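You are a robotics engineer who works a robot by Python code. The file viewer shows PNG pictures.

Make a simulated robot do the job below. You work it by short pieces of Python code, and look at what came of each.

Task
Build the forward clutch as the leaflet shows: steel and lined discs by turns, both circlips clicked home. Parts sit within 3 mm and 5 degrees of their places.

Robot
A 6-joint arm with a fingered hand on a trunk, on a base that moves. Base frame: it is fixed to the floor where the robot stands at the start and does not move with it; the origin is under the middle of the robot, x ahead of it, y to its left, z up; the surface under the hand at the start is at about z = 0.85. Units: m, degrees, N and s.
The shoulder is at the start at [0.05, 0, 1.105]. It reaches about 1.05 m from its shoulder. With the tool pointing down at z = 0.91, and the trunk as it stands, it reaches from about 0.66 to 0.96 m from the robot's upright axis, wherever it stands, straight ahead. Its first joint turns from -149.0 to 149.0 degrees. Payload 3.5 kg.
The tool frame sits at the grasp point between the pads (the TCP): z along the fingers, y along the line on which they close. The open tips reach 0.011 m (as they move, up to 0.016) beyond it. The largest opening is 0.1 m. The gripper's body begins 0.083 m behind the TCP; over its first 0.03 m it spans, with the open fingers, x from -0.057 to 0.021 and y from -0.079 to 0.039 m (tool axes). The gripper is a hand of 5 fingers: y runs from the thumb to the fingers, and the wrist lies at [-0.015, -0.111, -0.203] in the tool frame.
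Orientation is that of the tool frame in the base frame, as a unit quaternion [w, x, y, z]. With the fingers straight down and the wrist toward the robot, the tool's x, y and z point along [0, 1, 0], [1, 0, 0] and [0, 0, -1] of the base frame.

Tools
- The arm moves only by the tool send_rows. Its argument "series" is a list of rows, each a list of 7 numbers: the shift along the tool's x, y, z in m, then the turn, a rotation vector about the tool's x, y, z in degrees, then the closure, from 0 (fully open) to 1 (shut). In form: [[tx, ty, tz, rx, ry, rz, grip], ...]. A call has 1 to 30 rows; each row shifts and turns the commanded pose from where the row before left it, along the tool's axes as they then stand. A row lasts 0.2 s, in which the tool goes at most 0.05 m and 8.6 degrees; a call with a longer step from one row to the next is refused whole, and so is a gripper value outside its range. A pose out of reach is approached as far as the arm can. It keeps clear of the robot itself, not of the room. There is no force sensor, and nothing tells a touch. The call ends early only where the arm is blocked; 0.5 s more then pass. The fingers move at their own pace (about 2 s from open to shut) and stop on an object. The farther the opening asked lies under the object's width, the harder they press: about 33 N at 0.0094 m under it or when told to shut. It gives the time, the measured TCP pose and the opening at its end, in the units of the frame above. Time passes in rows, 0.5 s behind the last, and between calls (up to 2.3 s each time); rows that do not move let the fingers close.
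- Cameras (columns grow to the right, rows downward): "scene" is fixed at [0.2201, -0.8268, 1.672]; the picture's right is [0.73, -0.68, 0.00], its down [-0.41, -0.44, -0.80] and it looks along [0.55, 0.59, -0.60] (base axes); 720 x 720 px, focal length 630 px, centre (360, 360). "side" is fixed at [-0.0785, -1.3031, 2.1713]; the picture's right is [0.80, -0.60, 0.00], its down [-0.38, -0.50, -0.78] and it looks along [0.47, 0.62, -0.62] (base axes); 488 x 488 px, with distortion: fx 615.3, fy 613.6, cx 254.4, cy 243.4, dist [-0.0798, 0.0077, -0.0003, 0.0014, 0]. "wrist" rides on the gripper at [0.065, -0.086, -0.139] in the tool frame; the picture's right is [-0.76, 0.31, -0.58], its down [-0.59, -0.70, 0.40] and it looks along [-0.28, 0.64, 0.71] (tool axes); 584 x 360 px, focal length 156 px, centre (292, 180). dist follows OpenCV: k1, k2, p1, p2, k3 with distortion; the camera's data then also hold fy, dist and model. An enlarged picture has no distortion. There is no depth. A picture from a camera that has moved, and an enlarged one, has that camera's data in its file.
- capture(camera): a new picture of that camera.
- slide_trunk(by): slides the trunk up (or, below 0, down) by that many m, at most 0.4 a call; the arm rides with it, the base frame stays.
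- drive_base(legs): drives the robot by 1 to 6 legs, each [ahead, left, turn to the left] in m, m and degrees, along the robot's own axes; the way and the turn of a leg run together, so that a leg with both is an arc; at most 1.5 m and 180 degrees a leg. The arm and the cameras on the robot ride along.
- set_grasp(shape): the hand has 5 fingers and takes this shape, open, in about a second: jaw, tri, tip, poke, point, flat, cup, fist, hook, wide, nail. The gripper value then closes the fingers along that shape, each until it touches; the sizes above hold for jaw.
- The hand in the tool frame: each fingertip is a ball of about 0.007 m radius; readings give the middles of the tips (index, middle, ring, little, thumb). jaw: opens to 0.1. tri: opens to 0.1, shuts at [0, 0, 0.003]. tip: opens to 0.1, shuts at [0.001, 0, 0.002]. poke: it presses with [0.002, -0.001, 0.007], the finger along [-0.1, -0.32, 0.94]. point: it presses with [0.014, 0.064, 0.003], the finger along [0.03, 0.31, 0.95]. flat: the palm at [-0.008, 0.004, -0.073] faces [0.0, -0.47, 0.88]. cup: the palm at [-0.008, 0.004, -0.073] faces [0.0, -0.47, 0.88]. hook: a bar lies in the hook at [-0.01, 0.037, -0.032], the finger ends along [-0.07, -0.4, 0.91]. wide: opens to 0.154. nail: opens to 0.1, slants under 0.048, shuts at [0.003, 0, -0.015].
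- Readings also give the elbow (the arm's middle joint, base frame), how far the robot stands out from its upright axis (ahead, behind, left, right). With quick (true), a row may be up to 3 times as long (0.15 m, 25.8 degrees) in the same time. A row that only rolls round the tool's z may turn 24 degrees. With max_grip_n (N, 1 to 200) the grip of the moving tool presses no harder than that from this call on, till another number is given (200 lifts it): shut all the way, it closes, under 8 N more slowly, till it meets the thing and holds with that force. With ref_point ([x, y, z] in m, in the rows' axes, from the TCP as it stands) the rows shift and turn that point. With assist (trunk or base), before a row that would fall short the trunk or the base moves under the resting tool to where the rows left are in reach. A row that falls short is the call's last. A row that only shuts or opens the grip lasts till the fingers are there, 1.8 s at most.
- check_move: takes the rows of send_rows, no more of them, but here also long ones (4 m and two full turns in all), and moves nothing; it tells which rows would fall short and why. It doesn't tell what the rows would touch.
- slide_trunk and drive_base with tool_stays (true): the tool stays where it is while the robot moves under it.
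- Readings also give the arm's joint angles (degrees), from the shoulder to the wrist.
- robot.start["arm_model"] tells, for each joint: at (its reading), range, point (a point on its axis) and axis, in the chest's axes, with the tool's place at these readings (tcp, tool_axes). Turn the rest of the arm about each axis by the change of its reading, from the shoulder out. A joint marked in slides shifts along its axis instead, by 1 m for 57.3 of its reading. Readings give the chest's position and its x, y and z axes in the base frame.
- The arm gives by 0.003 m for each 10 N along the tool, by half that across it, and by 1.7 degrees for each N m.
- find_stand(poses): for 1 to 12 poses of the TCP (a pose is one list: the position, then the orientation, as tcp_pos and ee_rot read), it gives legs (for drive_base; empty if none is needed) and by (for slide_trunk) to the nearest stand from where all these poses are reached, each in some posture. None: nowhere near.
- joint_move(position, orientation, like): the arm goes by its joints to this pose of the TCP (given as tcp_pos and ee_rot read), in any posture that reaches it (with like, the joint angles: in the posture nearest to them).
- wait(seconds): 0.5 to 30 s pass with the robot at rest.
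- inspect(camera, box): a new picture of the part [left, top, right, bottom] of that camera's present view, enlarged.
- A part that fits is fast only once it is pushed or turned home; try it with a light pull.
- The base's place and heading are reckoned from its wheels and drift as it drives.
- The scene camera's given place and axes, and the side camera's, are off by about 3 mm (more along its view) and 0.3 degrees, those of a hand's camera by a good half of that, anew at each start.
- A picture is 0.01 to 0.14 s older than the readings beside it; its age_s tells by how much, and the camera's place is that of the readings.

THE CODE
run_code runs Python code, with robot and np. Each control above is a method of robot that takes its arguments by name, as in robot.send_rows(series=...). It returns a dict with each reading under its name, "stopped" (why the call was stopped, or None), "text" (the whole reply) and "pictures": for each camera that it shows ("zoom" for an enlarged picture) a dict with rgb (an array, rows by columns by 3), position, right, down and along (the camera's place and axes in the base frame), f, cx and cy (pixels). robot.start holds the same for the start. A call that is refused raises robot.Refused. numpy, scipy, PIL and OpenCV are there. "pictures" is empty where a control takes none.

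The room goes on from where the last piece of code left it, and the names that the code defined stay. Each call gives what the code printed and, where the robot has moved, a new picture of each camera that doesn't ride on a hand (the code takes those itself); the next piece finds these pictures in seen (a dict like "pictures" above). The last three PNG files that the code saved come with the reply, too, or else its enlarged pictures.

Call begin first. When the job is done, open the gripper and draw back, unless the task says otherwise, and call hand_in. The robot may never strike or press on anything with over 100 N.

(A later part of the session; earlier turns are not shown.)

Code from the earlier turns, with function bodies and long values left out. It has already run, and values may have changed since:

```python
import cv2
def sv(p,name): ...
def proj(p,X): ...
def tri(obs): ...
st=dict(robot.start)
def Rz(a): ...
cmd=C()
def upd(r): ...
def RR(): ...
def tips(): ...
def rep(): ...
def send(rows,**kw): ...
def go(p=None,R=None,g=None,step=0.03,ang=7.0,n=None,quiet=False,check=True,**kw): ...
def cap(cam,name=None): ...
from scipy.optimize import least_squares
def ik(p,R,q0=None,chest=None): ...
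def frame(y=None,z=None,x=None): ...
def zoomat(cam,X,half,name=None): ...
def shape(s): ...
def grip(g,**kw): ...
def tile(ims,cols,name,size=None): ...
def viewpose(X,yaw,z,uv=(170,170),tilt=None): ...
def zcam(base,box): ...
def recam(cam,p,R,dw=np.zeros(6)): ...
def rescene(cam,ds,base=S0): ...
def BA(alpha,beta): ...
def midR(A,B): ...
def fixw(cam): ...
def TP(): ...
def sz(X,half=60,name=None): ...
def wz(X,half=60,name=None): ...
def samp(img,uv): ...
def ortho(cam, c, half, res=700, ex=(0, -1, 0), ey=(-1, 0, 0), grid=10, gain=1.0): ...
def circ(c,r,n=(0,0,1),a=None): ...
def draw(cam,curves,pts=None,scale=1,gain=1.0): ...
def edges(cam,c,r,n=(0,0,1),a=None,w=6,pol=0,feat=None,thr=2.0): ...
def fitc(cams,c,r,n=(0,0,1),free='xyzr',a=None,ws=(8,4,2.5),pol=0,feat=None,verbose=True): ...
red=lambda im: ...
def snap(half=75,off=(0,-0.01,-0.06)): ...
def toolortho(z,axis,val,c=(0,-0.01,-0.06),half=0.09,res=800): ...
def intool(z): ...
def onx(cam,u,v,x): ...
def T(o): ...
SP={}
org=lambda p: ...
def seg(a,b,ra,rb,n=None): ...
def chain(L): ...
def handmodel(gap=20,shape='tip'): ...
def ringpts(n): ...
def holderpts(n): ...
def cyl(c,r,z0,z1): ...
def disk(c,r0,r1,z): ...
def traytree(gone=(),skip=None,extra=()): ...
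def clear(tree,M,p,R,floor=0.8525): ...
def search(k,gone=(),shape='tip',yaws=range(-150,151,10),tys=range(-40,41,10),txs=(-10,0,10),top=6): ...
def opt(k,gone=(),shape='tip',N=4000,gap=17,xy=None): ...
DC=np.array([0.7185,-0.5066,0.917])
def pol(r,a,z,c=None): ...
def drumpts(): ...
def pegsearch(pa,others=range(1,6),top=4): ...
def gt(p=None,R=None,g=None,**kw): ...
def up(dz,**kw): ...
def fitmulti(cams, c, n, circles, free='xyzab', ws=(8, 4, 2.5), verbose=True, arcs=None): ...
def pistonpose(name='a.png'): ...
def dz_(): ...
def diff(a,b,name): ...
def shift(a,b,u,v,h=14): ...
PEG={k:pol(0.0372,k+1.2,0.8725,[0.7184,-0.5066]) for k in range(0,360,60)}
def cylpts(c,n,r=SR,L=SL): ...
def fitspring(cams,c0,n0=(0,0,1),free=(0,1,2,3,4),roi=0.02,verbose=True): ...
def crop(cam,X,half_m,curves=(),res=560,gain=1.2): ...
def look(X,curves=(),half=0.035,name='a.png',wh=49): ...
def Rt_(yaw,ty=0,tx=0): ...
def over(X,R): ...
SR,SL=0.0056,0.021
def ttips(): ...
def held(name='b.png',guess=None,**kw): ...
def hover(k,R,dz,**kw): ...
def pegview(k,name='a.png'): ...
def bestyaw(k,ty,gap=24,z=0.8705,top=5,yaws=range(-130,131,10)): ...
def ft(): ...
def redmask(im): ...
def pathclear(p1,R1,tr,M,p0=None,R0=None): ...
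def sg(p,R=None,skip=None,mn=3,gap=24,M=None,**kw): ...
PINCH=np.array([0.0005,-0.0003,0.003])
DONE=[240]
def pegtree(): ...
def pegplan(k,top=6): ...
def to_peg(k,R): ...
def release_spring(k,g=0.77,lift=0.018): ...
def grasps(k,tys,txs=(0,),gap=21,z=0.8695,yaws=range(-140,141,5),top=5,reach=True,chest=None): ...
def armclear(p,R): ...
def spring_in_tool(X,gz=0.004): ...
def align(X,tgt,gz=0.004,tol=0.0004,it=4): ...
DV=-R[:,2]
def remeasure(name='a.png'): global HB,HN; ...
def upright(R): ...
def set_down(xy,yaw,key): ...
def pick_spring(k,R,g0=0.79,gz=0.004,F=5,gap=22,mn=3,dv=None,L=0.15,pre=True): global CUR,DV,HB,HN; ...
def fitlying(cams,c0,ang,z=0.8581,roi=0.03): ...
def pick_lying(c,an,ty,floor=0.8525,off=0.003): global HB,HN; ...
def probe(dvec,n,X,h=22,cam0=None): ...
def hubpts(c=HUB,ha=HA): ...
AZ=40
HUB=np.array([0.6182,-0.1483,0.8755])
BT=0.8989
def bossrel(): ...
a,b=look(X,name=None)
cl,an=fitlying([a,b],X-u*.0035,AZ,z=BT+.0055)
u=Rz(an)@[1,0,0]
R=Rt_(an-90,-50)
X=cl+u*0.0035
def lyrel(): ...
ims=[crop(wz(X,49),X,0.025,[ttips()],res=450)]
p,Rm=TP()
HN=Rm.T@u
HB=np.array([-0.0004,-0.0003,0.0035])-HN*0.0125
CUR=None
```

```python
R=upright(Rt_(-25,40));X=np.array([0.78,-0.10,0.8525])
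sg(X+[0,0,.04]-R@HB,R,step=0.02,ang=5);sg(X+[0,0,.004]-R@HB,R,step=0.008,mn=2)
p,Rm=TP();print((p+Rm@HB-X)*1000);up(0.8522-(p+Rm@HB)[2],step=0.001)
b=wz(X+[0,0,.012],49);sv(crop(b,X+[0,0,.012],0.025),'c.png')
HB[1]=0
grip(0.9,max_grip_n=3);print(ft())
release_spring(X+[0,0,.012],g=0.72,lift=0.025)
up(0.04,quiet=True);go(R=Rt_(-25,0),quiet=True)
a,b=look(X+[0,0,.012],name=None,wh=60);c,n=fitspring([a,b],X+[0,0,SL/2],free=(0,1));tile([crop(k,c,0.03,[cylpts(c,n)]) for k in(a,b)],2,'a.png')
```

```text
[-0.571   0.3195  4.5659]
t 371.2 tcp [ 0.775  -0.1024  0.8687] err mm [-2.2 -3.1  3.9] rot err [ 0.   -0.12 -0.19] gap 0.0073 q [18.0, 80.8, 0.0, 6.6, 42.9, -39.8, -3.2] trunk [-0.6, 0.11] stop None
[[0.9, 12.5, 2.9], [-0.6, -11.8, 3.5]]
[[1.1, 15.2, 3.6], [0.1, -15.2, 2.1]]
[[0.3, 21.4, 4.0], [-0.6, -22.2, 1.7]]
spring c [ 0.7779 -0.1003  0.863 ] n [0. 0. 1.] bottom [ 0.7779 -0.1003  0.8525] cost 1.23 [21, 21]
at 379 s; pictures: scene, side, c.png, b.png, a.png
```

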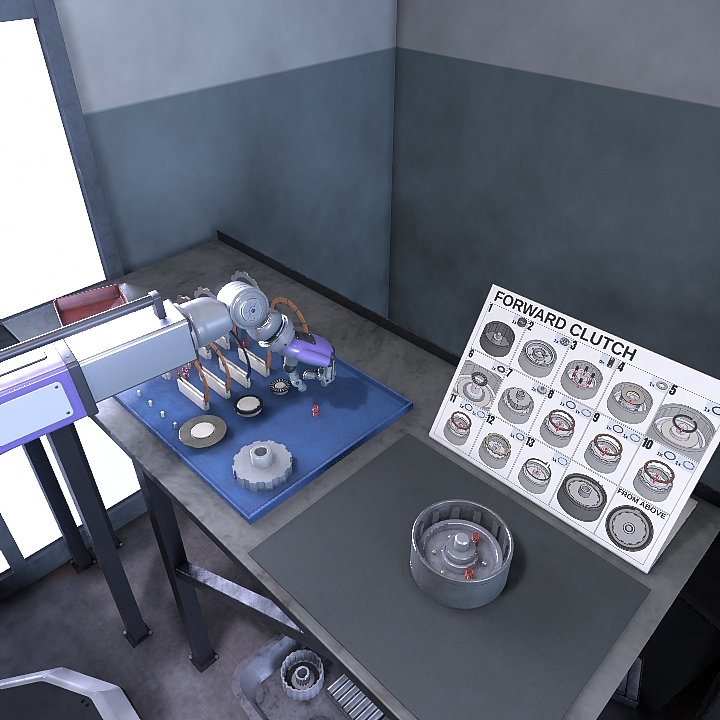

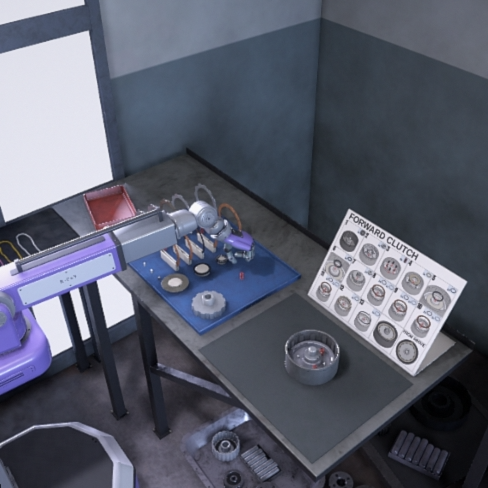

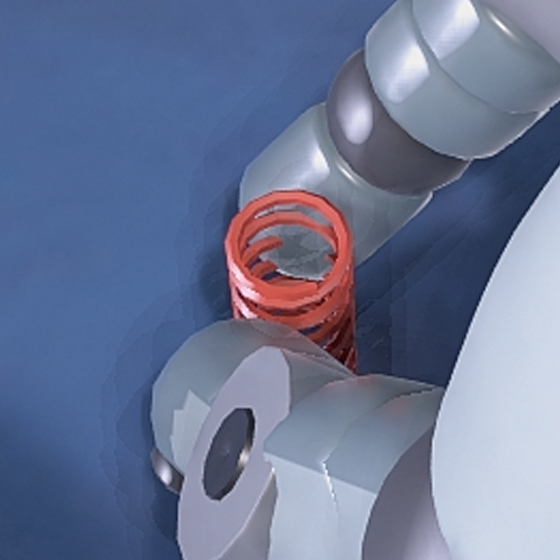

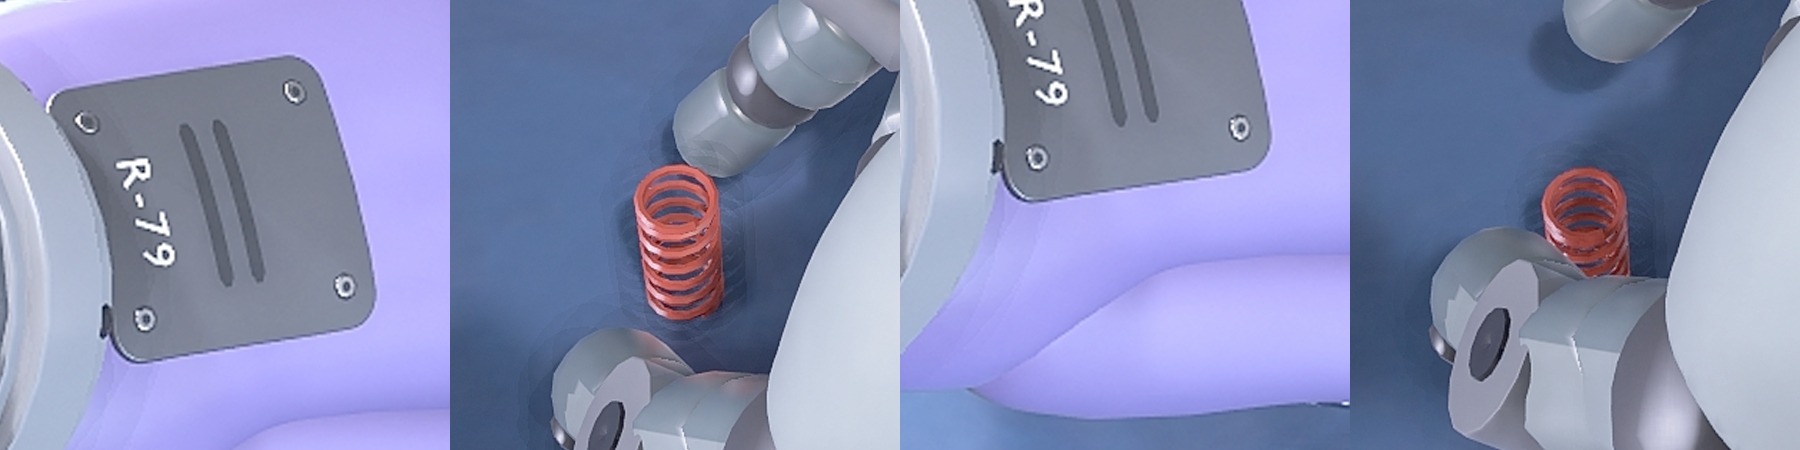

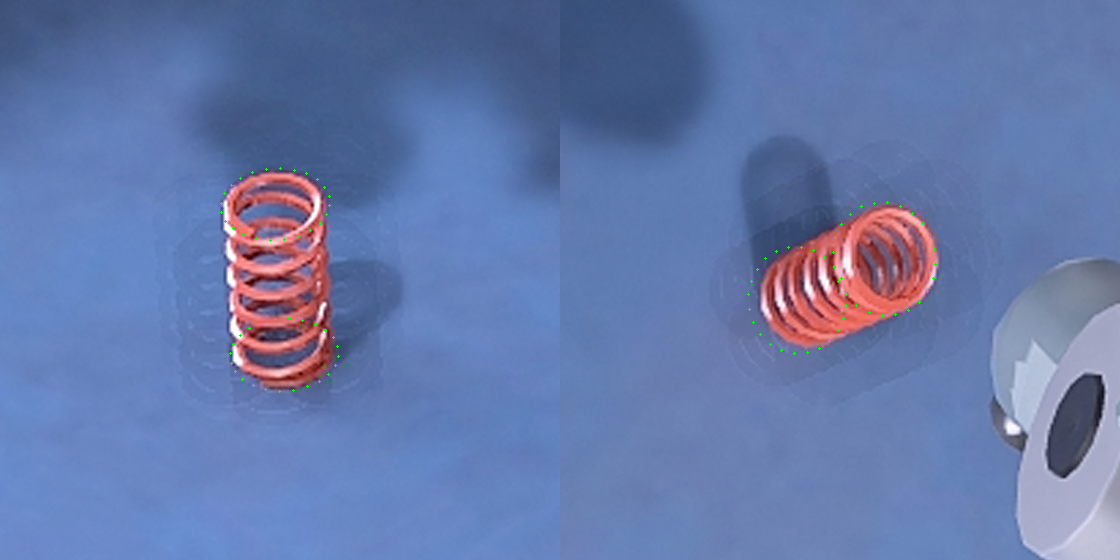

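```python
SP[3]=c+[0,0,SL/2];SR=0.0054
def approach_spring(k,R,g0=0.79,gz=0.0055,gap=22,mn=3,dv=None,L=0.15,pre=True):
    global DV,CUR,GZ
    top=SP[k][2];dv=-R[:,2] if dv is None else np.array(dv,float);X=np.array([*SP[k][:2],top-gz]);DV=dv;CUR=k;GZ=gz
    print('arm clearance',armclear(over(X,R),R).round(0))
    if pre: sg(over(X+dv*L,R),R,g=g0,max_grip_n=15)
    sg(over(X+dv*0.022,R),R,step=0.012,skip=k,gap=gap,mn=mn);rep()
    s,b=spring_in_tool(SP[k],gz);e=s-[-.0004,-.0008,.003]+R.T@dv*0.022;print('early',(e*1000).round(1));assert np.linalg.norm(e)<0.0045
    gt(over(X,R),R,step=0.005)
    check_spring(True)
def check_spring(move=False):
    k=CUR;s,b=spring_in_tool(SP[k],GZ);e=s-[-.0004,-.0008,.003];print('spring - finger line (tool)',(e*1000).round(1))
    if move and np.linalg.norm(e[:2])>0.0007:
        go(cmd.p+cmd.R@e*0.75,n=1,quiet=True);return check_spring()
    p,Rm=TP();a=sz(SP[k],60);L=np.array([p+Rm@[-.0004,y,.003] for y in np.arange(-.018,.0181,.002)]);ax=np.array([p+Rm@s+[0,0,z] for z in np.arange(-.014,.0061,.002)])
    tile([crop(a,SP[k],0.025,[L]),crop(b,SP[k],0.025,[L,ax,p+Rm@s])],2,'a.png')
def close_spring(F=4,lift=0.03):
    global HB,HN
    k=CUR;grip(0.85,max_grip_n=F);ims=[crop(wz(SP[k],49),SP[k],0.025)];print(ft())
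    grip(0.95);upd(robot.wait(seconds=0.5));print(ft(),st['finger_gap']);ims.append(crop(wz(SP[k],49),SP[k],0.025));tile(ims,2,'b.png',400)
    go(cmd.p+DV*lift,step=0.006,quiet=True);print(ft(),st['finger_gap'])
    p,R=TP();c,n,a,b=held('a.png',guess=p+R@PINCH-[0,0,SL/2-GZ]);HB=R.T@(c-n*SL/2-p);HN=R.T@n
approach_spring(3,Rt_(-10,-17),dv=[0,0,1],L=0.06)
```

```text
arm clearance 88.0
t 381.4 tcp [ 0.7762 -0.1019  0.8949] err mm [-1.9 -2.7  3.2] rot err [-0.13  0.19  0.21] gap 0.02 q [3.5, 89.0, 0.0, 8.4, -21.6, -54.2, 7.8] trunk [-0.6, 0.11] stop None
early [0.9 2.1 0.3]
t 382.8 tcp [ 0.7777 -0.101   0.8745] err mm [-0.4 -1.8  4.8] rot err [-0.13  0.19  0.21] gap 0.02 q [3.5, 87.0, 0.0, 8.4, -22.2, -52.3, 8.7] trunk [-0.6, 0.11] stop None
spring - finger line (tool) [-0.1  2.4  1.5]
spring - finger line (tool) [ 0.2  0.2 -0.3]
at 383 s; pictures: scene, side, a.png
```

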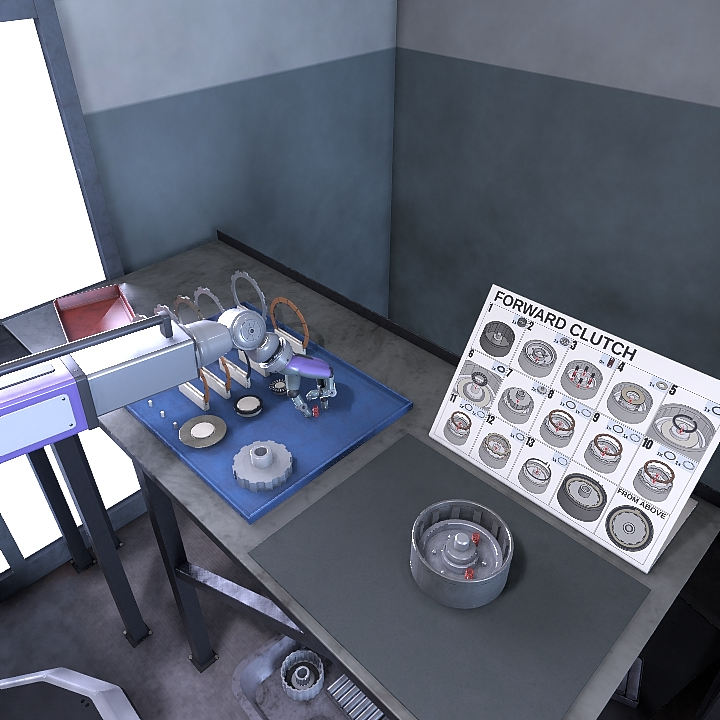

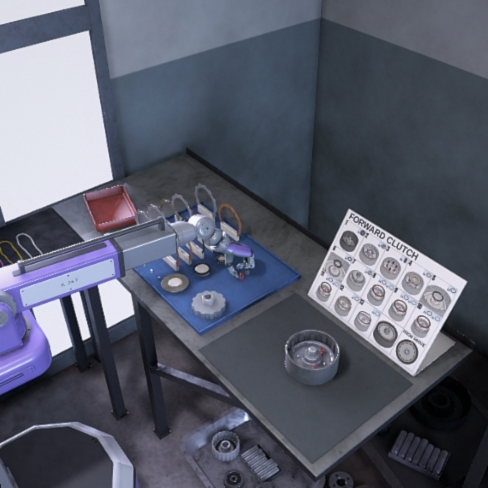

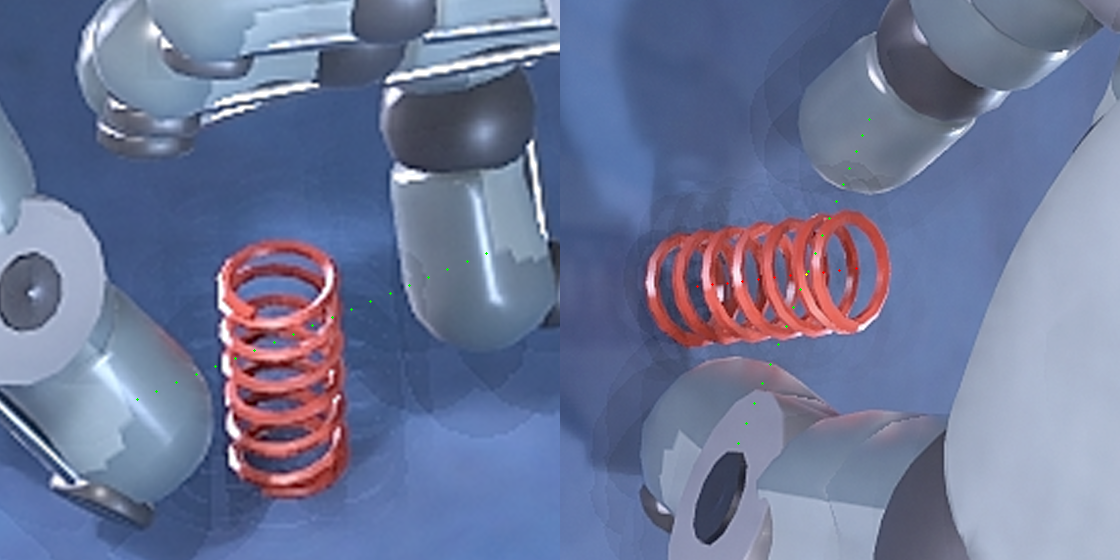

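```python
def cropcam(cam,X,half_m,res=560):
    s=cam['f']/((np.array(X)-cam['position'])@cam['along']);u=proj(cam,X);k=res/(2*half_m*s)
    M=np.array([[k,0,res/2-k*(u[0]-.5)-.5],[0,k,res/2-k*(u[1]-.5)-.5]])
    q=dict(cam);q['rgb']=cv2.warpAffine(np.array(cam['rgb']),M,(res,res),flags=cv2.INTER_CUBIC);q['f']=cam['f']*k;q['cx']=res/2+k*(cam['cx']-u[0]);q['cy']=res/2+k*(cam['cy']-u[1]);return q
a,b=look(SP[3],name=None);A=cropcam(a,SP[3],0.025);B=cropcam(b,SP[3],0.025);p,Rm=TP()
cw,_=fitspring([b],SP[3]-[0,0,SL/2],free=(0,1));cs,_=fitspring([a],SP[3]-[0,0,SL/2],free=(0,1))
B['position']=B['position']+(cs-cw)   # put the wrist camera where it sees the spring as the scene camera does
def fitsphere(cam,X,r,angs):
    u=proj(cam,X);s=cam['f']/((X-cam['position'])@cam['along']);n=(X-cam['position']);n/=np.linalg.norm(n)
    aa=np.arange(0,360,4);d=proj(cam,circ(X,r,n,aa))-u;an=np.degrees(np.arctan2(-d[:,1],d[:,0]))%360
    aa=aa[(an-angs[0])%360<angs[1]-angs[0]];c=X.copy()
    for w in(20,10,5):
        e=edges(cam,c,r,n,aa,w,thr=0.5);e1=np.cross(n,[0,0,1]);e1/=np.linalg.norm(e1);e2=np.cross(n,e1)
        x=least_squares(lambda x:((proj(cam,circ(c+(e1*x[0]+e2*x[1])/1000,r,n,e[2]))-e[0])*e[1]).sum(1),[0,0],loss='cauchy',f_scale=2).x;c=c+(e1*x[0]+e2*x[1])/1000
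    return proj(cam,c),circ(c,r,n)
I=p+Rm@[-.0005,.018,.0045];Th=p+Rm@[-.0005,-.0187,.0045]
ia,c1=fitsphere(A,I,.0068,(170,310));ib,c2=fitsphere(B,I,.0068,(170,310));ta,c3=fitsphere(A,Th,.0075,(280,400));tb,c4=fitsphere(B,Th,.0075,(70,200))
Xi,e1=tri([(A,*ia),(B,*ib)]);Xt,e2=tri([(A,*ta),(B,*tb)]);print(e1,e2)
p2=p+(cs-cw);print('index',Rm.T@(Xi-p2)*1000,'thumb',Rm.T@(Xt-p2)*1000,ft())
m=(Xi+Xt)/2;print('spring axis - finger mid',Rz(-10).T@(cs-m)*1000,'height below top',(SP[3][2]-m[2])*1000,'cs-cw',(cs-cw)*1000)
tile([draw(A,[c1,c3]),draw(B,[c2,c4])],2,'a.png')
```

```text
spring c [ 0.7796 -0.1015  0.863 ] n [0. 0. 1.] bottom [ 0.7796 -0.1015  0.8525] cost 2.8 [26]
spring c [ 0.778 -0.1    0.863] n [0. 0. 1.] bottom [ 0.778  -0.1     0.8525] cost 1.28 [19]
[5.9947511991180674e-05, 5.99475119911513e-05] [0.001216882019716661, 0.0012168820197165867]
index [-1.4395 18.8857  5.2146] thumb [ -0.8744 -16.4829   4.9079] [[-0.4, 19.0, 3.8], [0.2, -18.1, 3.0]]
spring axis - finger mid [-1.7252  1.5779 -2.9992] height below top 7.500849390330133 cs-cw [-1.5903  1.4866  0.    ]
at 383 s; pictures: a.png
```

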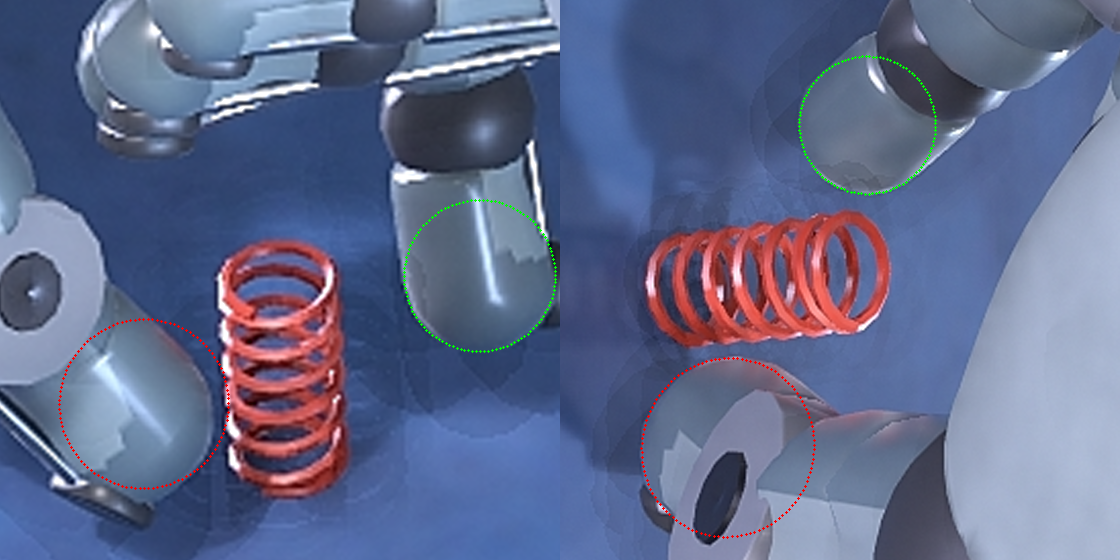

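```python
FL=np.array([-0.0011,0.0,0.005]);PINCH=FL.copy()
def check_spring(move=False):
    k=CUR;s,b=spring_in_tool(SP[k],GZ);e=s-FL;print('spring - finger line (tool)',(e*1000).round(1))
    if move and np.linalg.norm(e[:2])>0.0007:
        go(cmd.p+cmd.R@e*0.75,n=1,quiet=True);return check_spring()
    p,Rm=TP();a=sz(SP[k],60);L=np.array([p+Rm@(FL+[0,y,0]) for y in np.arange(-.018,.0181,.002)]);ax=np.array([p+Rm@s+[0,0,z] for z in np.arange(-.014,.0061,.002)])
    tile([crop(a,SP[k],0.025,[L]),crop(b,SP[k],0.025,[L,ax,p+Rm@s])],2,'c.png')
GZ=0.0072
go(cmd.p+Rz(-10)@[-0.0009,0.0015,0.0],n=1,quiet=True)
check_spring()
close_spring()
def pegplan(k,top=4,eng=0.005):
    tr=pegtree();M=handmodel(22);out=[];ty0=np.degrees(np.arcsin(HN[0]))
    for yaw in range(-140,61,4):
        for dt in(-4,-2,0,2,4):
            R=Rt_(yaw,ty0+dt);p=PEG[k]-[0,0,eng]-R@HB;cl=min(clear(tr,M,p+[0,0,h],R) for h in(0,.01,.02))*1000
            if cl>0.5:
                q,m,c=ik(p,R,[40,92,0,15,0,-60,0]);q2,m2,c=ik(p+[0,0,.07],R,q)
                if min(m.min(),m2.min())>0.25 and q[5]>-102: out.append((round(float(cl-abs(dt)*.15),1),yaw,round(float(ty0+dt),1),round(float(q[3]),1),int(q[5])))
    return sorted(out,reverse=True)[:top]
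print(pegplan(180));print(pegplan(300))
```

```text
spring - finger line (tool) [-0.  -0.3 -0.6]
[[1.2, 13.8, 2.8], [0.2, -15.6, 2.5]]
[[2.6, 10.3, 2.1], [0.2, -11.9, 1.8]] 0.0071
[[2.6, 10.3, 2.1], [0.2, -11.9, 1.8]] 0.007
spring c [ 0.7784 -0.1018  0.8937] n [ 0.042 -0.005  0.999] bottom [ 0.778  -0.1017  0.8832] cost 3.35 [20, 24]
 in tool: bottom [ 2.7 -0.5 16.7] axis [-0.291  0.041 -0.956]
[(4.4, -92, -16.9, 17.7, -84), (4.3, -88, -16.9, 17.3, -81), (3.8, -92, -18.9, 18.1, -85), (3.5, -88, -18.9, 17.6, -83)]
[(4.1, 32, -16.9, 18.1, -67), (3.4, 32, -14.9, 18.5, -68), (3.2, 28, -16.9, 17.7, -64), (3.0, 32, -18.9, 17.7, -65)]
at 388 s; pictures: scene, side, c.png, b.png, a.png
```

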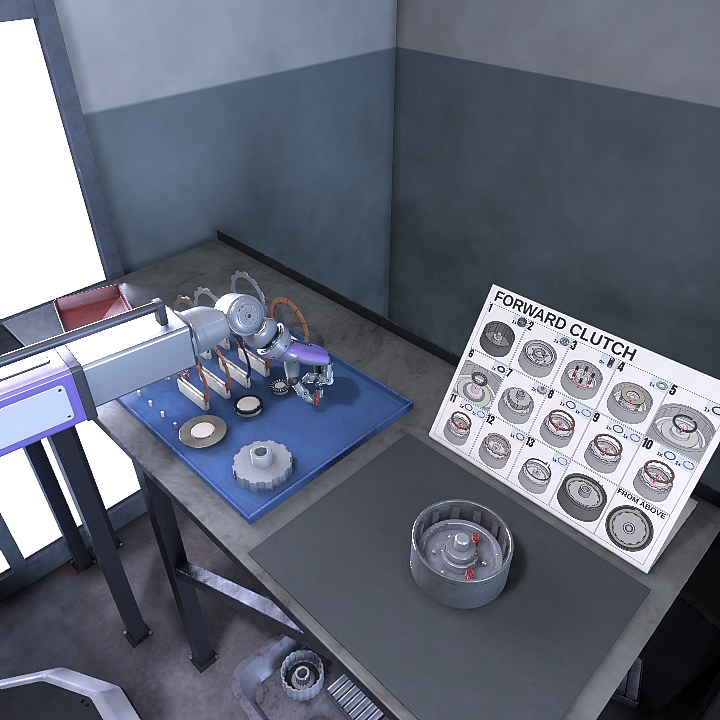

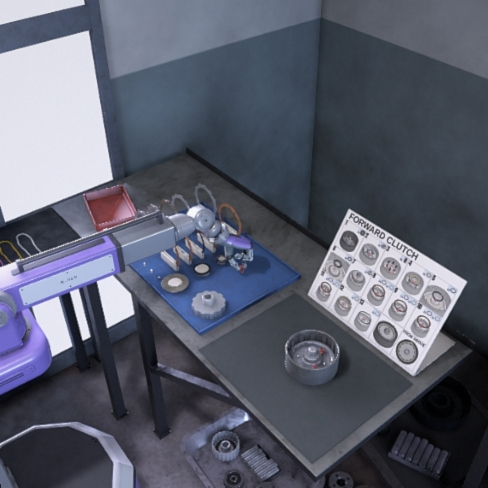

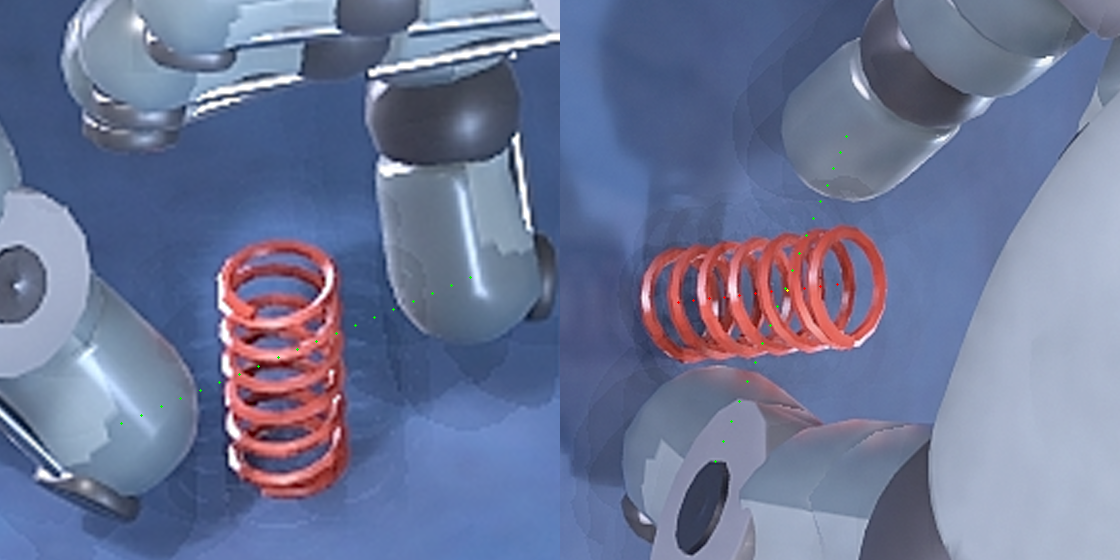

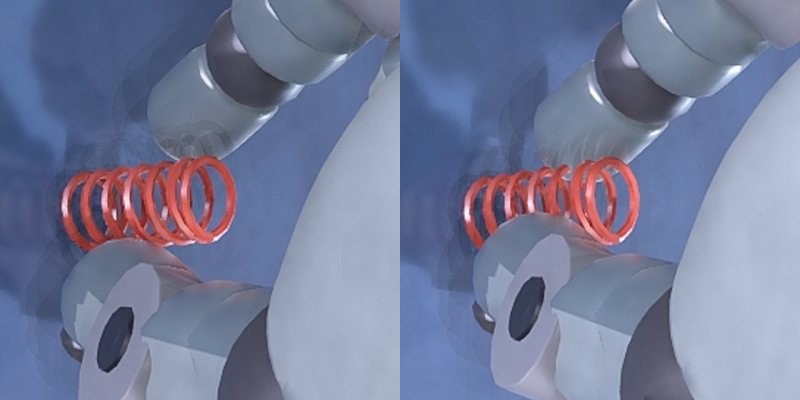

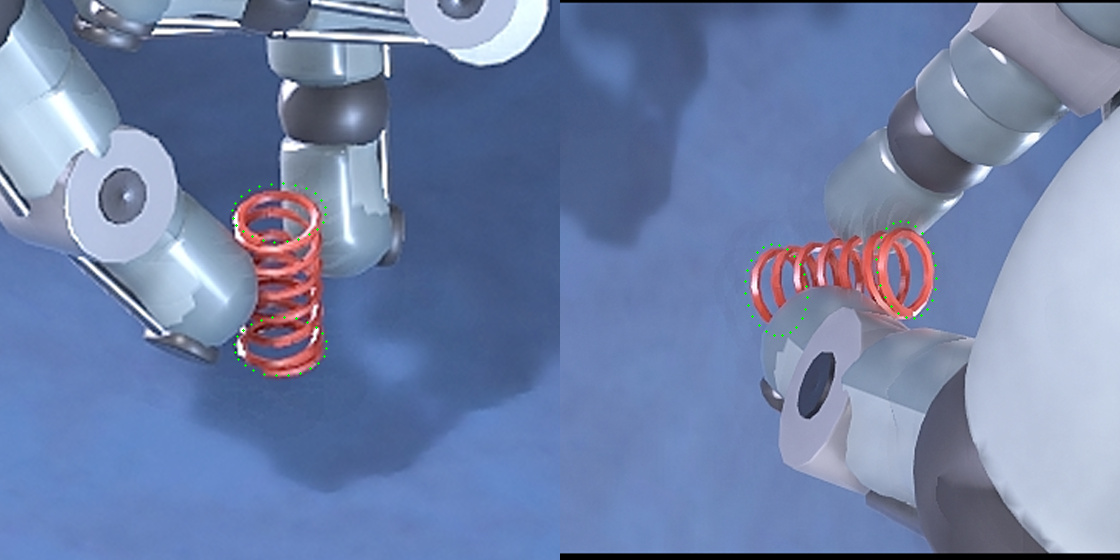

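```python
c,n,a,b=to_peg(180,Rt_(-90,-17))
```

```text
spring c [ 0.6816 -0.5094  0.9091] n [-0.077  0.003  0.997] bottom [ 0.6824 -0.5094  0.8986] cost 1.1 [20, 26]
bottom-peg mm [ 1.2 -2.1 25.3]
t 397.2 tcp [ 0.6848 -0.51    0.8973] err mm [ 1.4 -2.8  4.5] rot err [-0.24  0.02 -0.08] gap 0.0068 q [30.4, 89.4, 0.0, 17.6, -40.1, -83.5, 56.3] trunk [-0.6, 0.11] stop None
by hand pose [ 0.6 -0.7  5. ] [[2.2, 10.4, 1.6], [1.0, -11.3, 1.5]]
spring c [ 0.6811 -0.5098  0.8918] n [0.2   0.278 0.939] bottom [ 0.679  -0.5127  0.8819] cost 0.2 [19, 22]
bottom-peg mm [-2.2 -5.4  8.6]
at 397 s; pictures: scene, side, b.png, a.png
```

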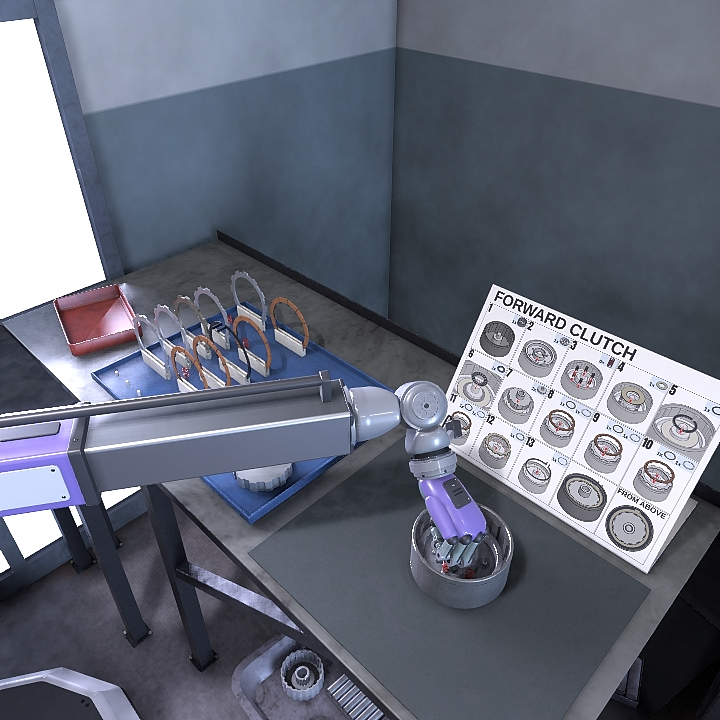

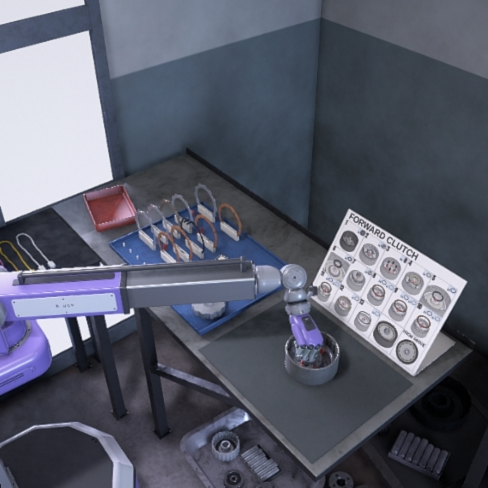

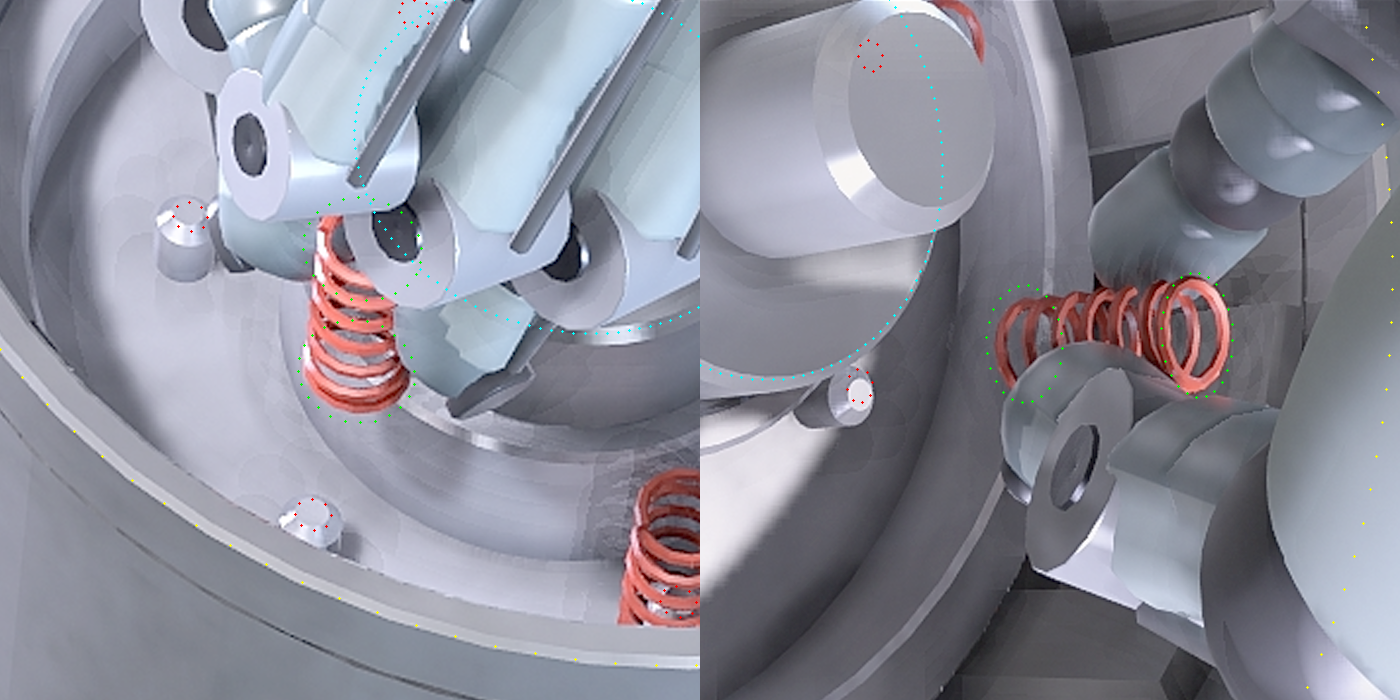

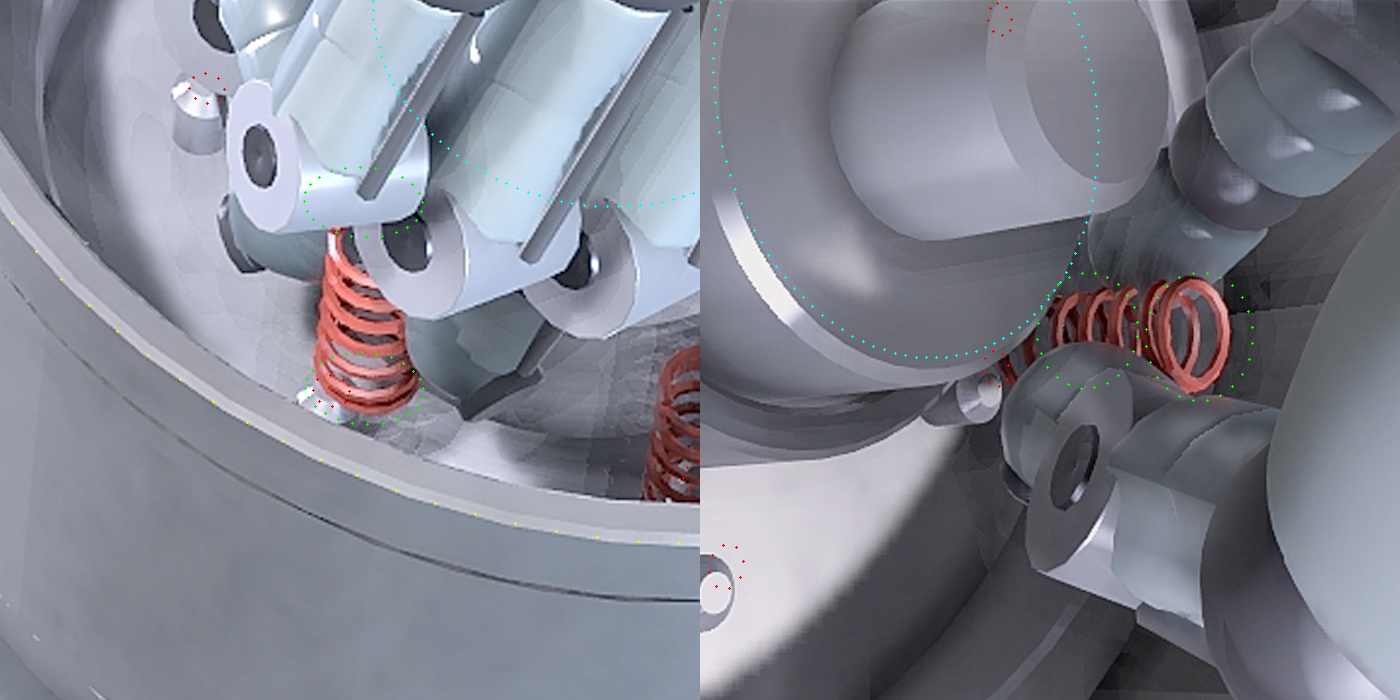

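```python
def pegview(k,name='a.png'):
    global PV
    p,R=TP();c0=p+R@(HB+HN*SL/2);X=c0-[0,0,.008];a,b=look(X,name=None);A=cropcam(a,X,0.03,700);B=cropcam(b,X,0.03,700);PV=(A,B,p,R,k)
    print('by hand pose',((p+R@HB-PEG[k])*1000).round(1),'pred foot in scene',proj(A,p+R@HB).round(0),'pred pegs in wrist',{j:proj(B,q).round(0).tolist() for j,q in PEG.items() if 0<proj(B,q).min() and proj(B,q).max()<700})
    cur=[cylpts(c0,R@HN),np.vstack([circ(q,0.0018,a=np.arange(0,360,45)) for q in PEG.values()]),circ(DC,0.0725),circ([DC[0],DC[1],0.8973],0.0215)]
    tile([draw(x,cur,gain=1.5) for x in(A,B)],2,name)
def solve_off(foot,pegs):
    A,B,p,R,k=PV
    def f(x):
        d=x/1000;r=list((proj(A,p+d+R@HB)-foot)/11.7) if foot is not None else []
        for j,uv in pegs.items(): r+=list((proj(B,PEG[j]-d)-uv)/11)
        return np.r_[r,x*0.15]
    s=least_squares(f,np.zeros(3));e=p+s.x/1000+R@HB-PEG[k];print('hand off',s.x.round(1),'foot-peg',(e*1000).round(1),'res',s.fun.round(1));return e
p,R=TP();X=p+R@(HB+HN*SL/2)-[0,0,.008];PV=(cropcam(a,X,0.035,700),cropcam(b,X,0.035,700),p,R,180)
e=solve_off((366,377),{180:(290,388)})
go(cmd.p-[e[0],e[1],e[2]-0.003],n=2,quiet=True);pegview(180)
```

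```text
hand off [ 0.2 -2.3 -0.1] foot-peg [ 0.8 -3.   4.8] res [-0.2 -0.   0.   0.1  0.  -0.3 -0. ]
by hand pose [-0.3  2.3  2.3] pred foot in scene [344. 364.] pred pegs in wrist {120: [5.0, 558.0], 180: [316.0, 335.0]}
at 398 s; pictures: scene, side, a.png
```

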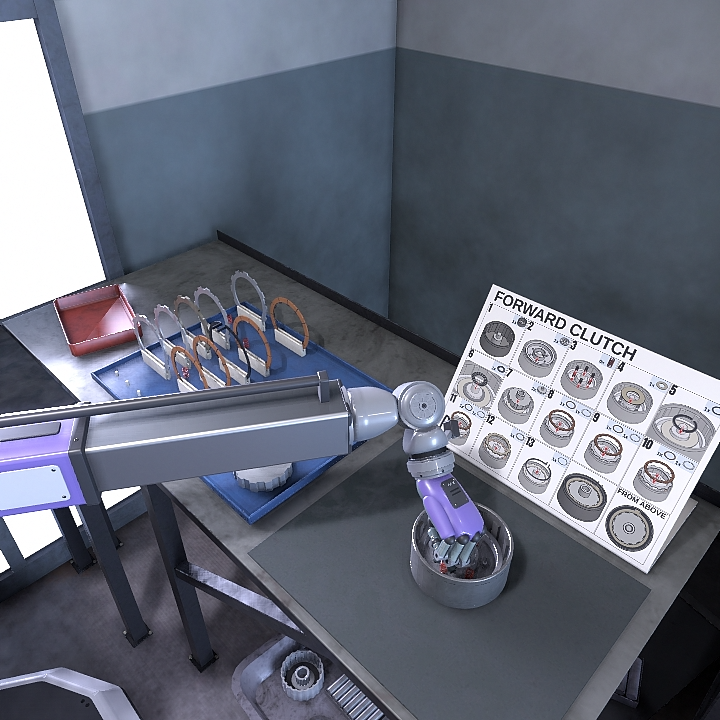

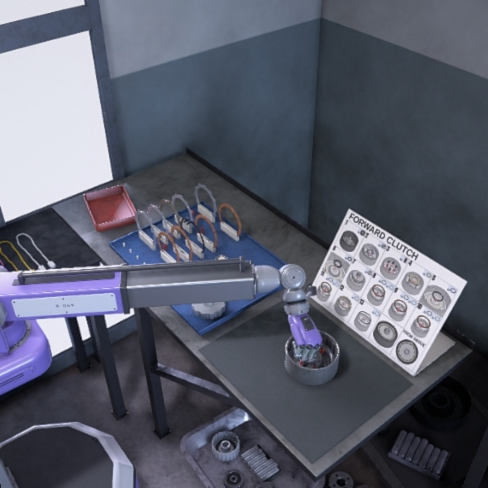

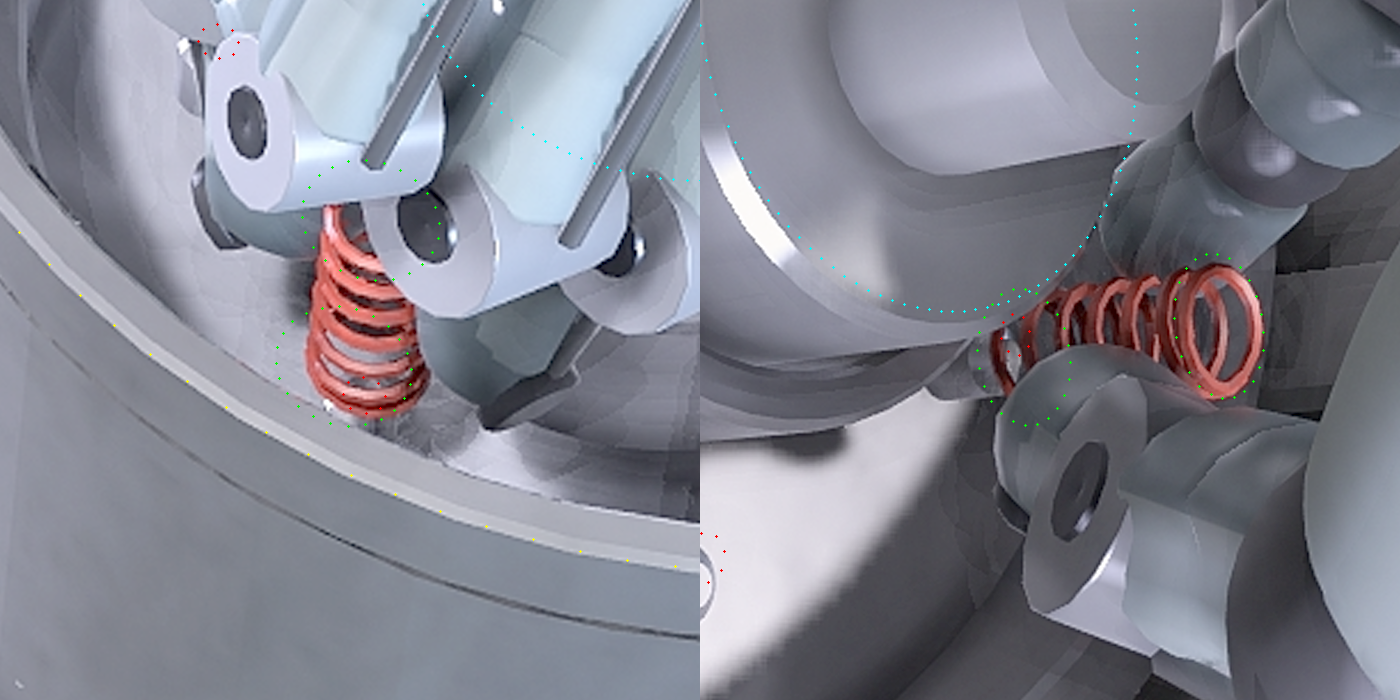

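```python
e=solve_off((368,372),{180:(304,356)})
go(cmd.p-[e[0],e[1],0.001],n=1,quiet=True);up(-(e[2]-0.001)-0.0055,step=0.0012)
pegview(180);print(ft())
```

```text
hand off [ 0.4 -2.   0.7] foot-peg [0.1 0.3 3. ] res [-0.2 -0.   0.   0.1  0.1 -0.3  0.1]
t 400.3 tcp [ 0.6838 -0.5072  0.887 ] err mm [ 1.4 -2.8  4.6] rot err [-0.1   0.14  0.13] gap 0.0064 q [30.2, 88.7, 0.0, 17.4, -40.1, -83.0, 57.0] trunk [-0.6, 0.11] stop None
by hand pose [-0.4  2.1 -5.4] pred foot in scene [344. 364.] pred pegs in wrist {120: [71.0, 557.0], 180: [379.0, 329.0]}
[[1.1, 10.5, 2.3], [-0.3, -11.0, 1.8]]
at 400 s; pictures: scene, side, a.png
```

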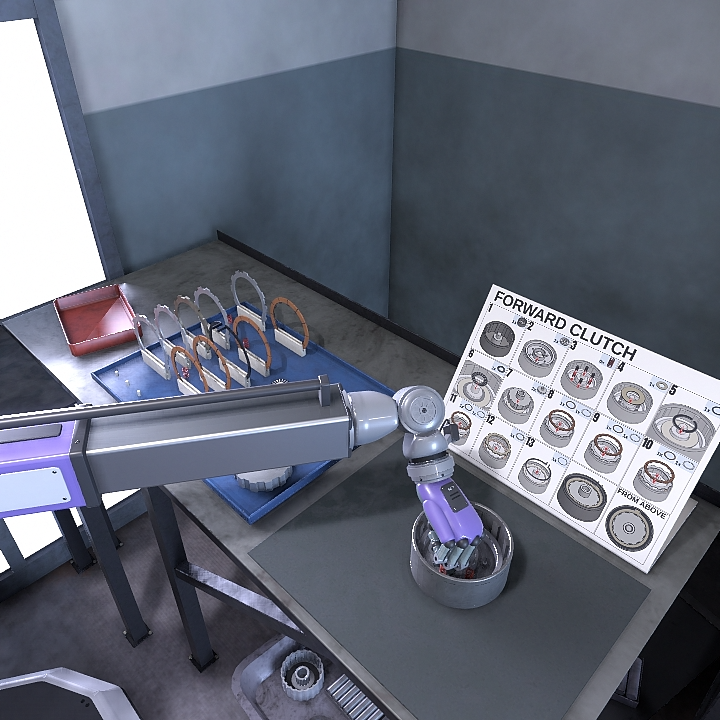

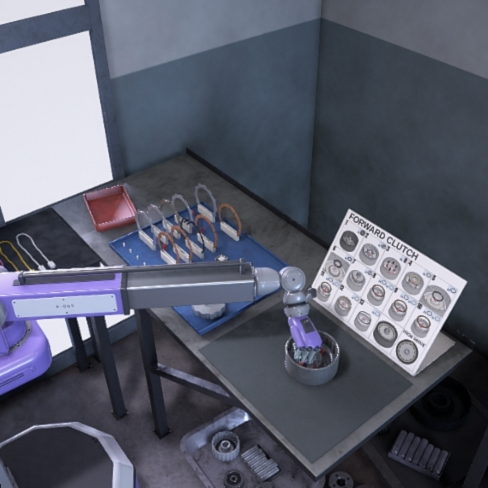

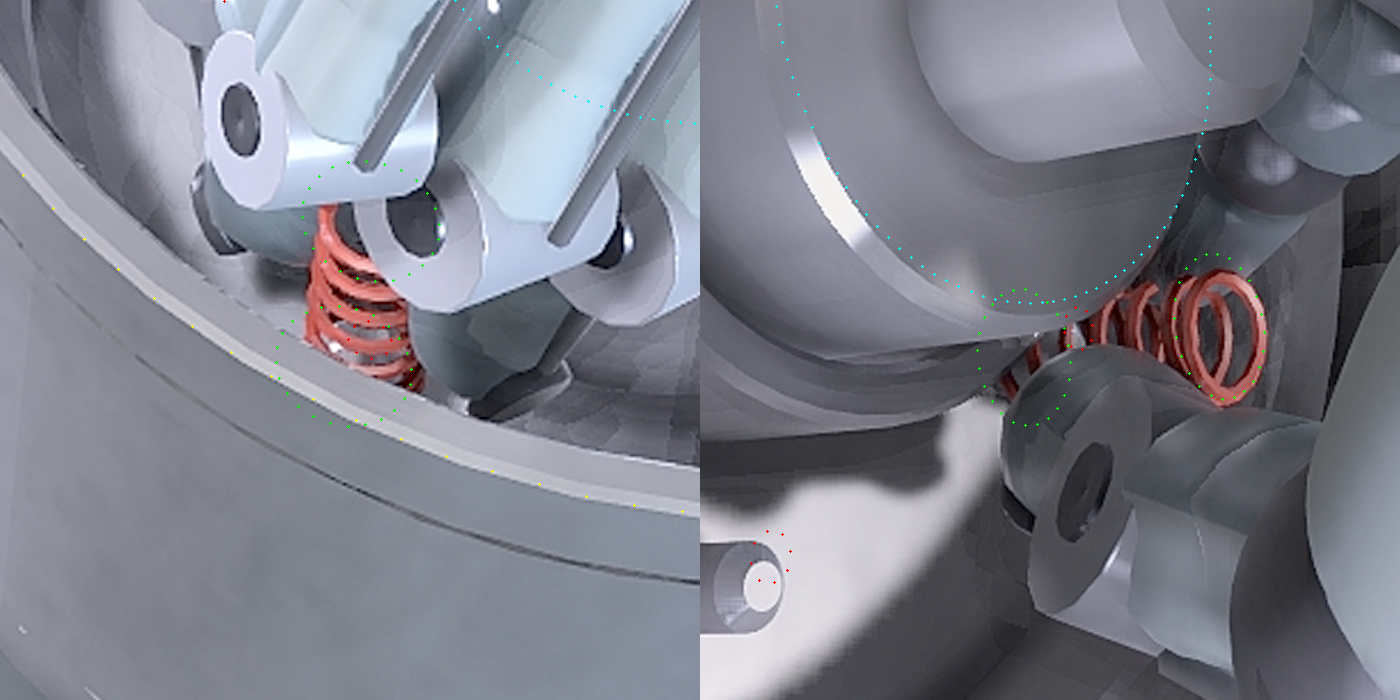

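```python
up(-0.001,quiet=True)
release_spring(180)
up(0.03,step=0.01,quiet=True);up(0.09,quiet=True);DONE.append(180);del SP[3]
sg([0.70,-0.30,1.04],Rt_(-20,0));sv(dz_(),'a.png')
grasps(5,(-10,-7,-5,0),(-10,0,10),z=0.8665,top=12)
```

```text
[[1.9, 15.1, 3.3], [0.4, -15.8, 3.5]]
[[1.1, 17.9, 3.0], [0.7, -18.5, 3.3]]
5 (6.7, 1, 90, 0, 0, [-5.2, 87.8, 17.0, 36.9, -85.0, -87.2])
5 (5.6, 1, 95, 0, -10, [-2.8, 86.2, 17.7, 46.9, -89.0, -94.3])
5 (5.5, 1, 95, 0, 0, [-5.3, 87.8, 17.6, 36.9, -88.0, -91.1])
5 (5.4, 1, 90, 0, 10, [-8.0, 88.9, 17.3, 26.7, -85.4, -83.3])
5 (5.3, 1, 100, 0, -10, [-2.9, 86.2, 18.4, 46.5, -92.5, -97.6])
5 (5.2, 0, 75, -5, 10, [-8.7, 88.9, 15.2, 23.6, -74.8, -71.8])
5 (4.8, 0, 95, 0, 10, [-8.0, 89.0, 17.6, 26.9, -87.7, -87.8])
5 (4.2, 0, 85, 0, 10, [-8.0, 88.9, 16.9, 26.4, -83.2, -78.9])
5 (3.9, 1, 85, 0, 0, [-5.2, 87.7, 16.5, 36.6, -82.0, -83.2])
5 (3.9, 1, 80, -5, 10, [-8.5, 88.9, 15.5, 24.7, -76.9, -76.7])
5 (3.6, 1, 80, 0, 0, [-5.3, 87.7, 15.9, 36.2, -79.0, -79.0])
5 (3.6, 1, -55, -10, 10, [-19.1, 88.9, 17.1, -28.6, -89.5, 70.4])
at 410 s; pictures: scene, side, b.png, a.png
```

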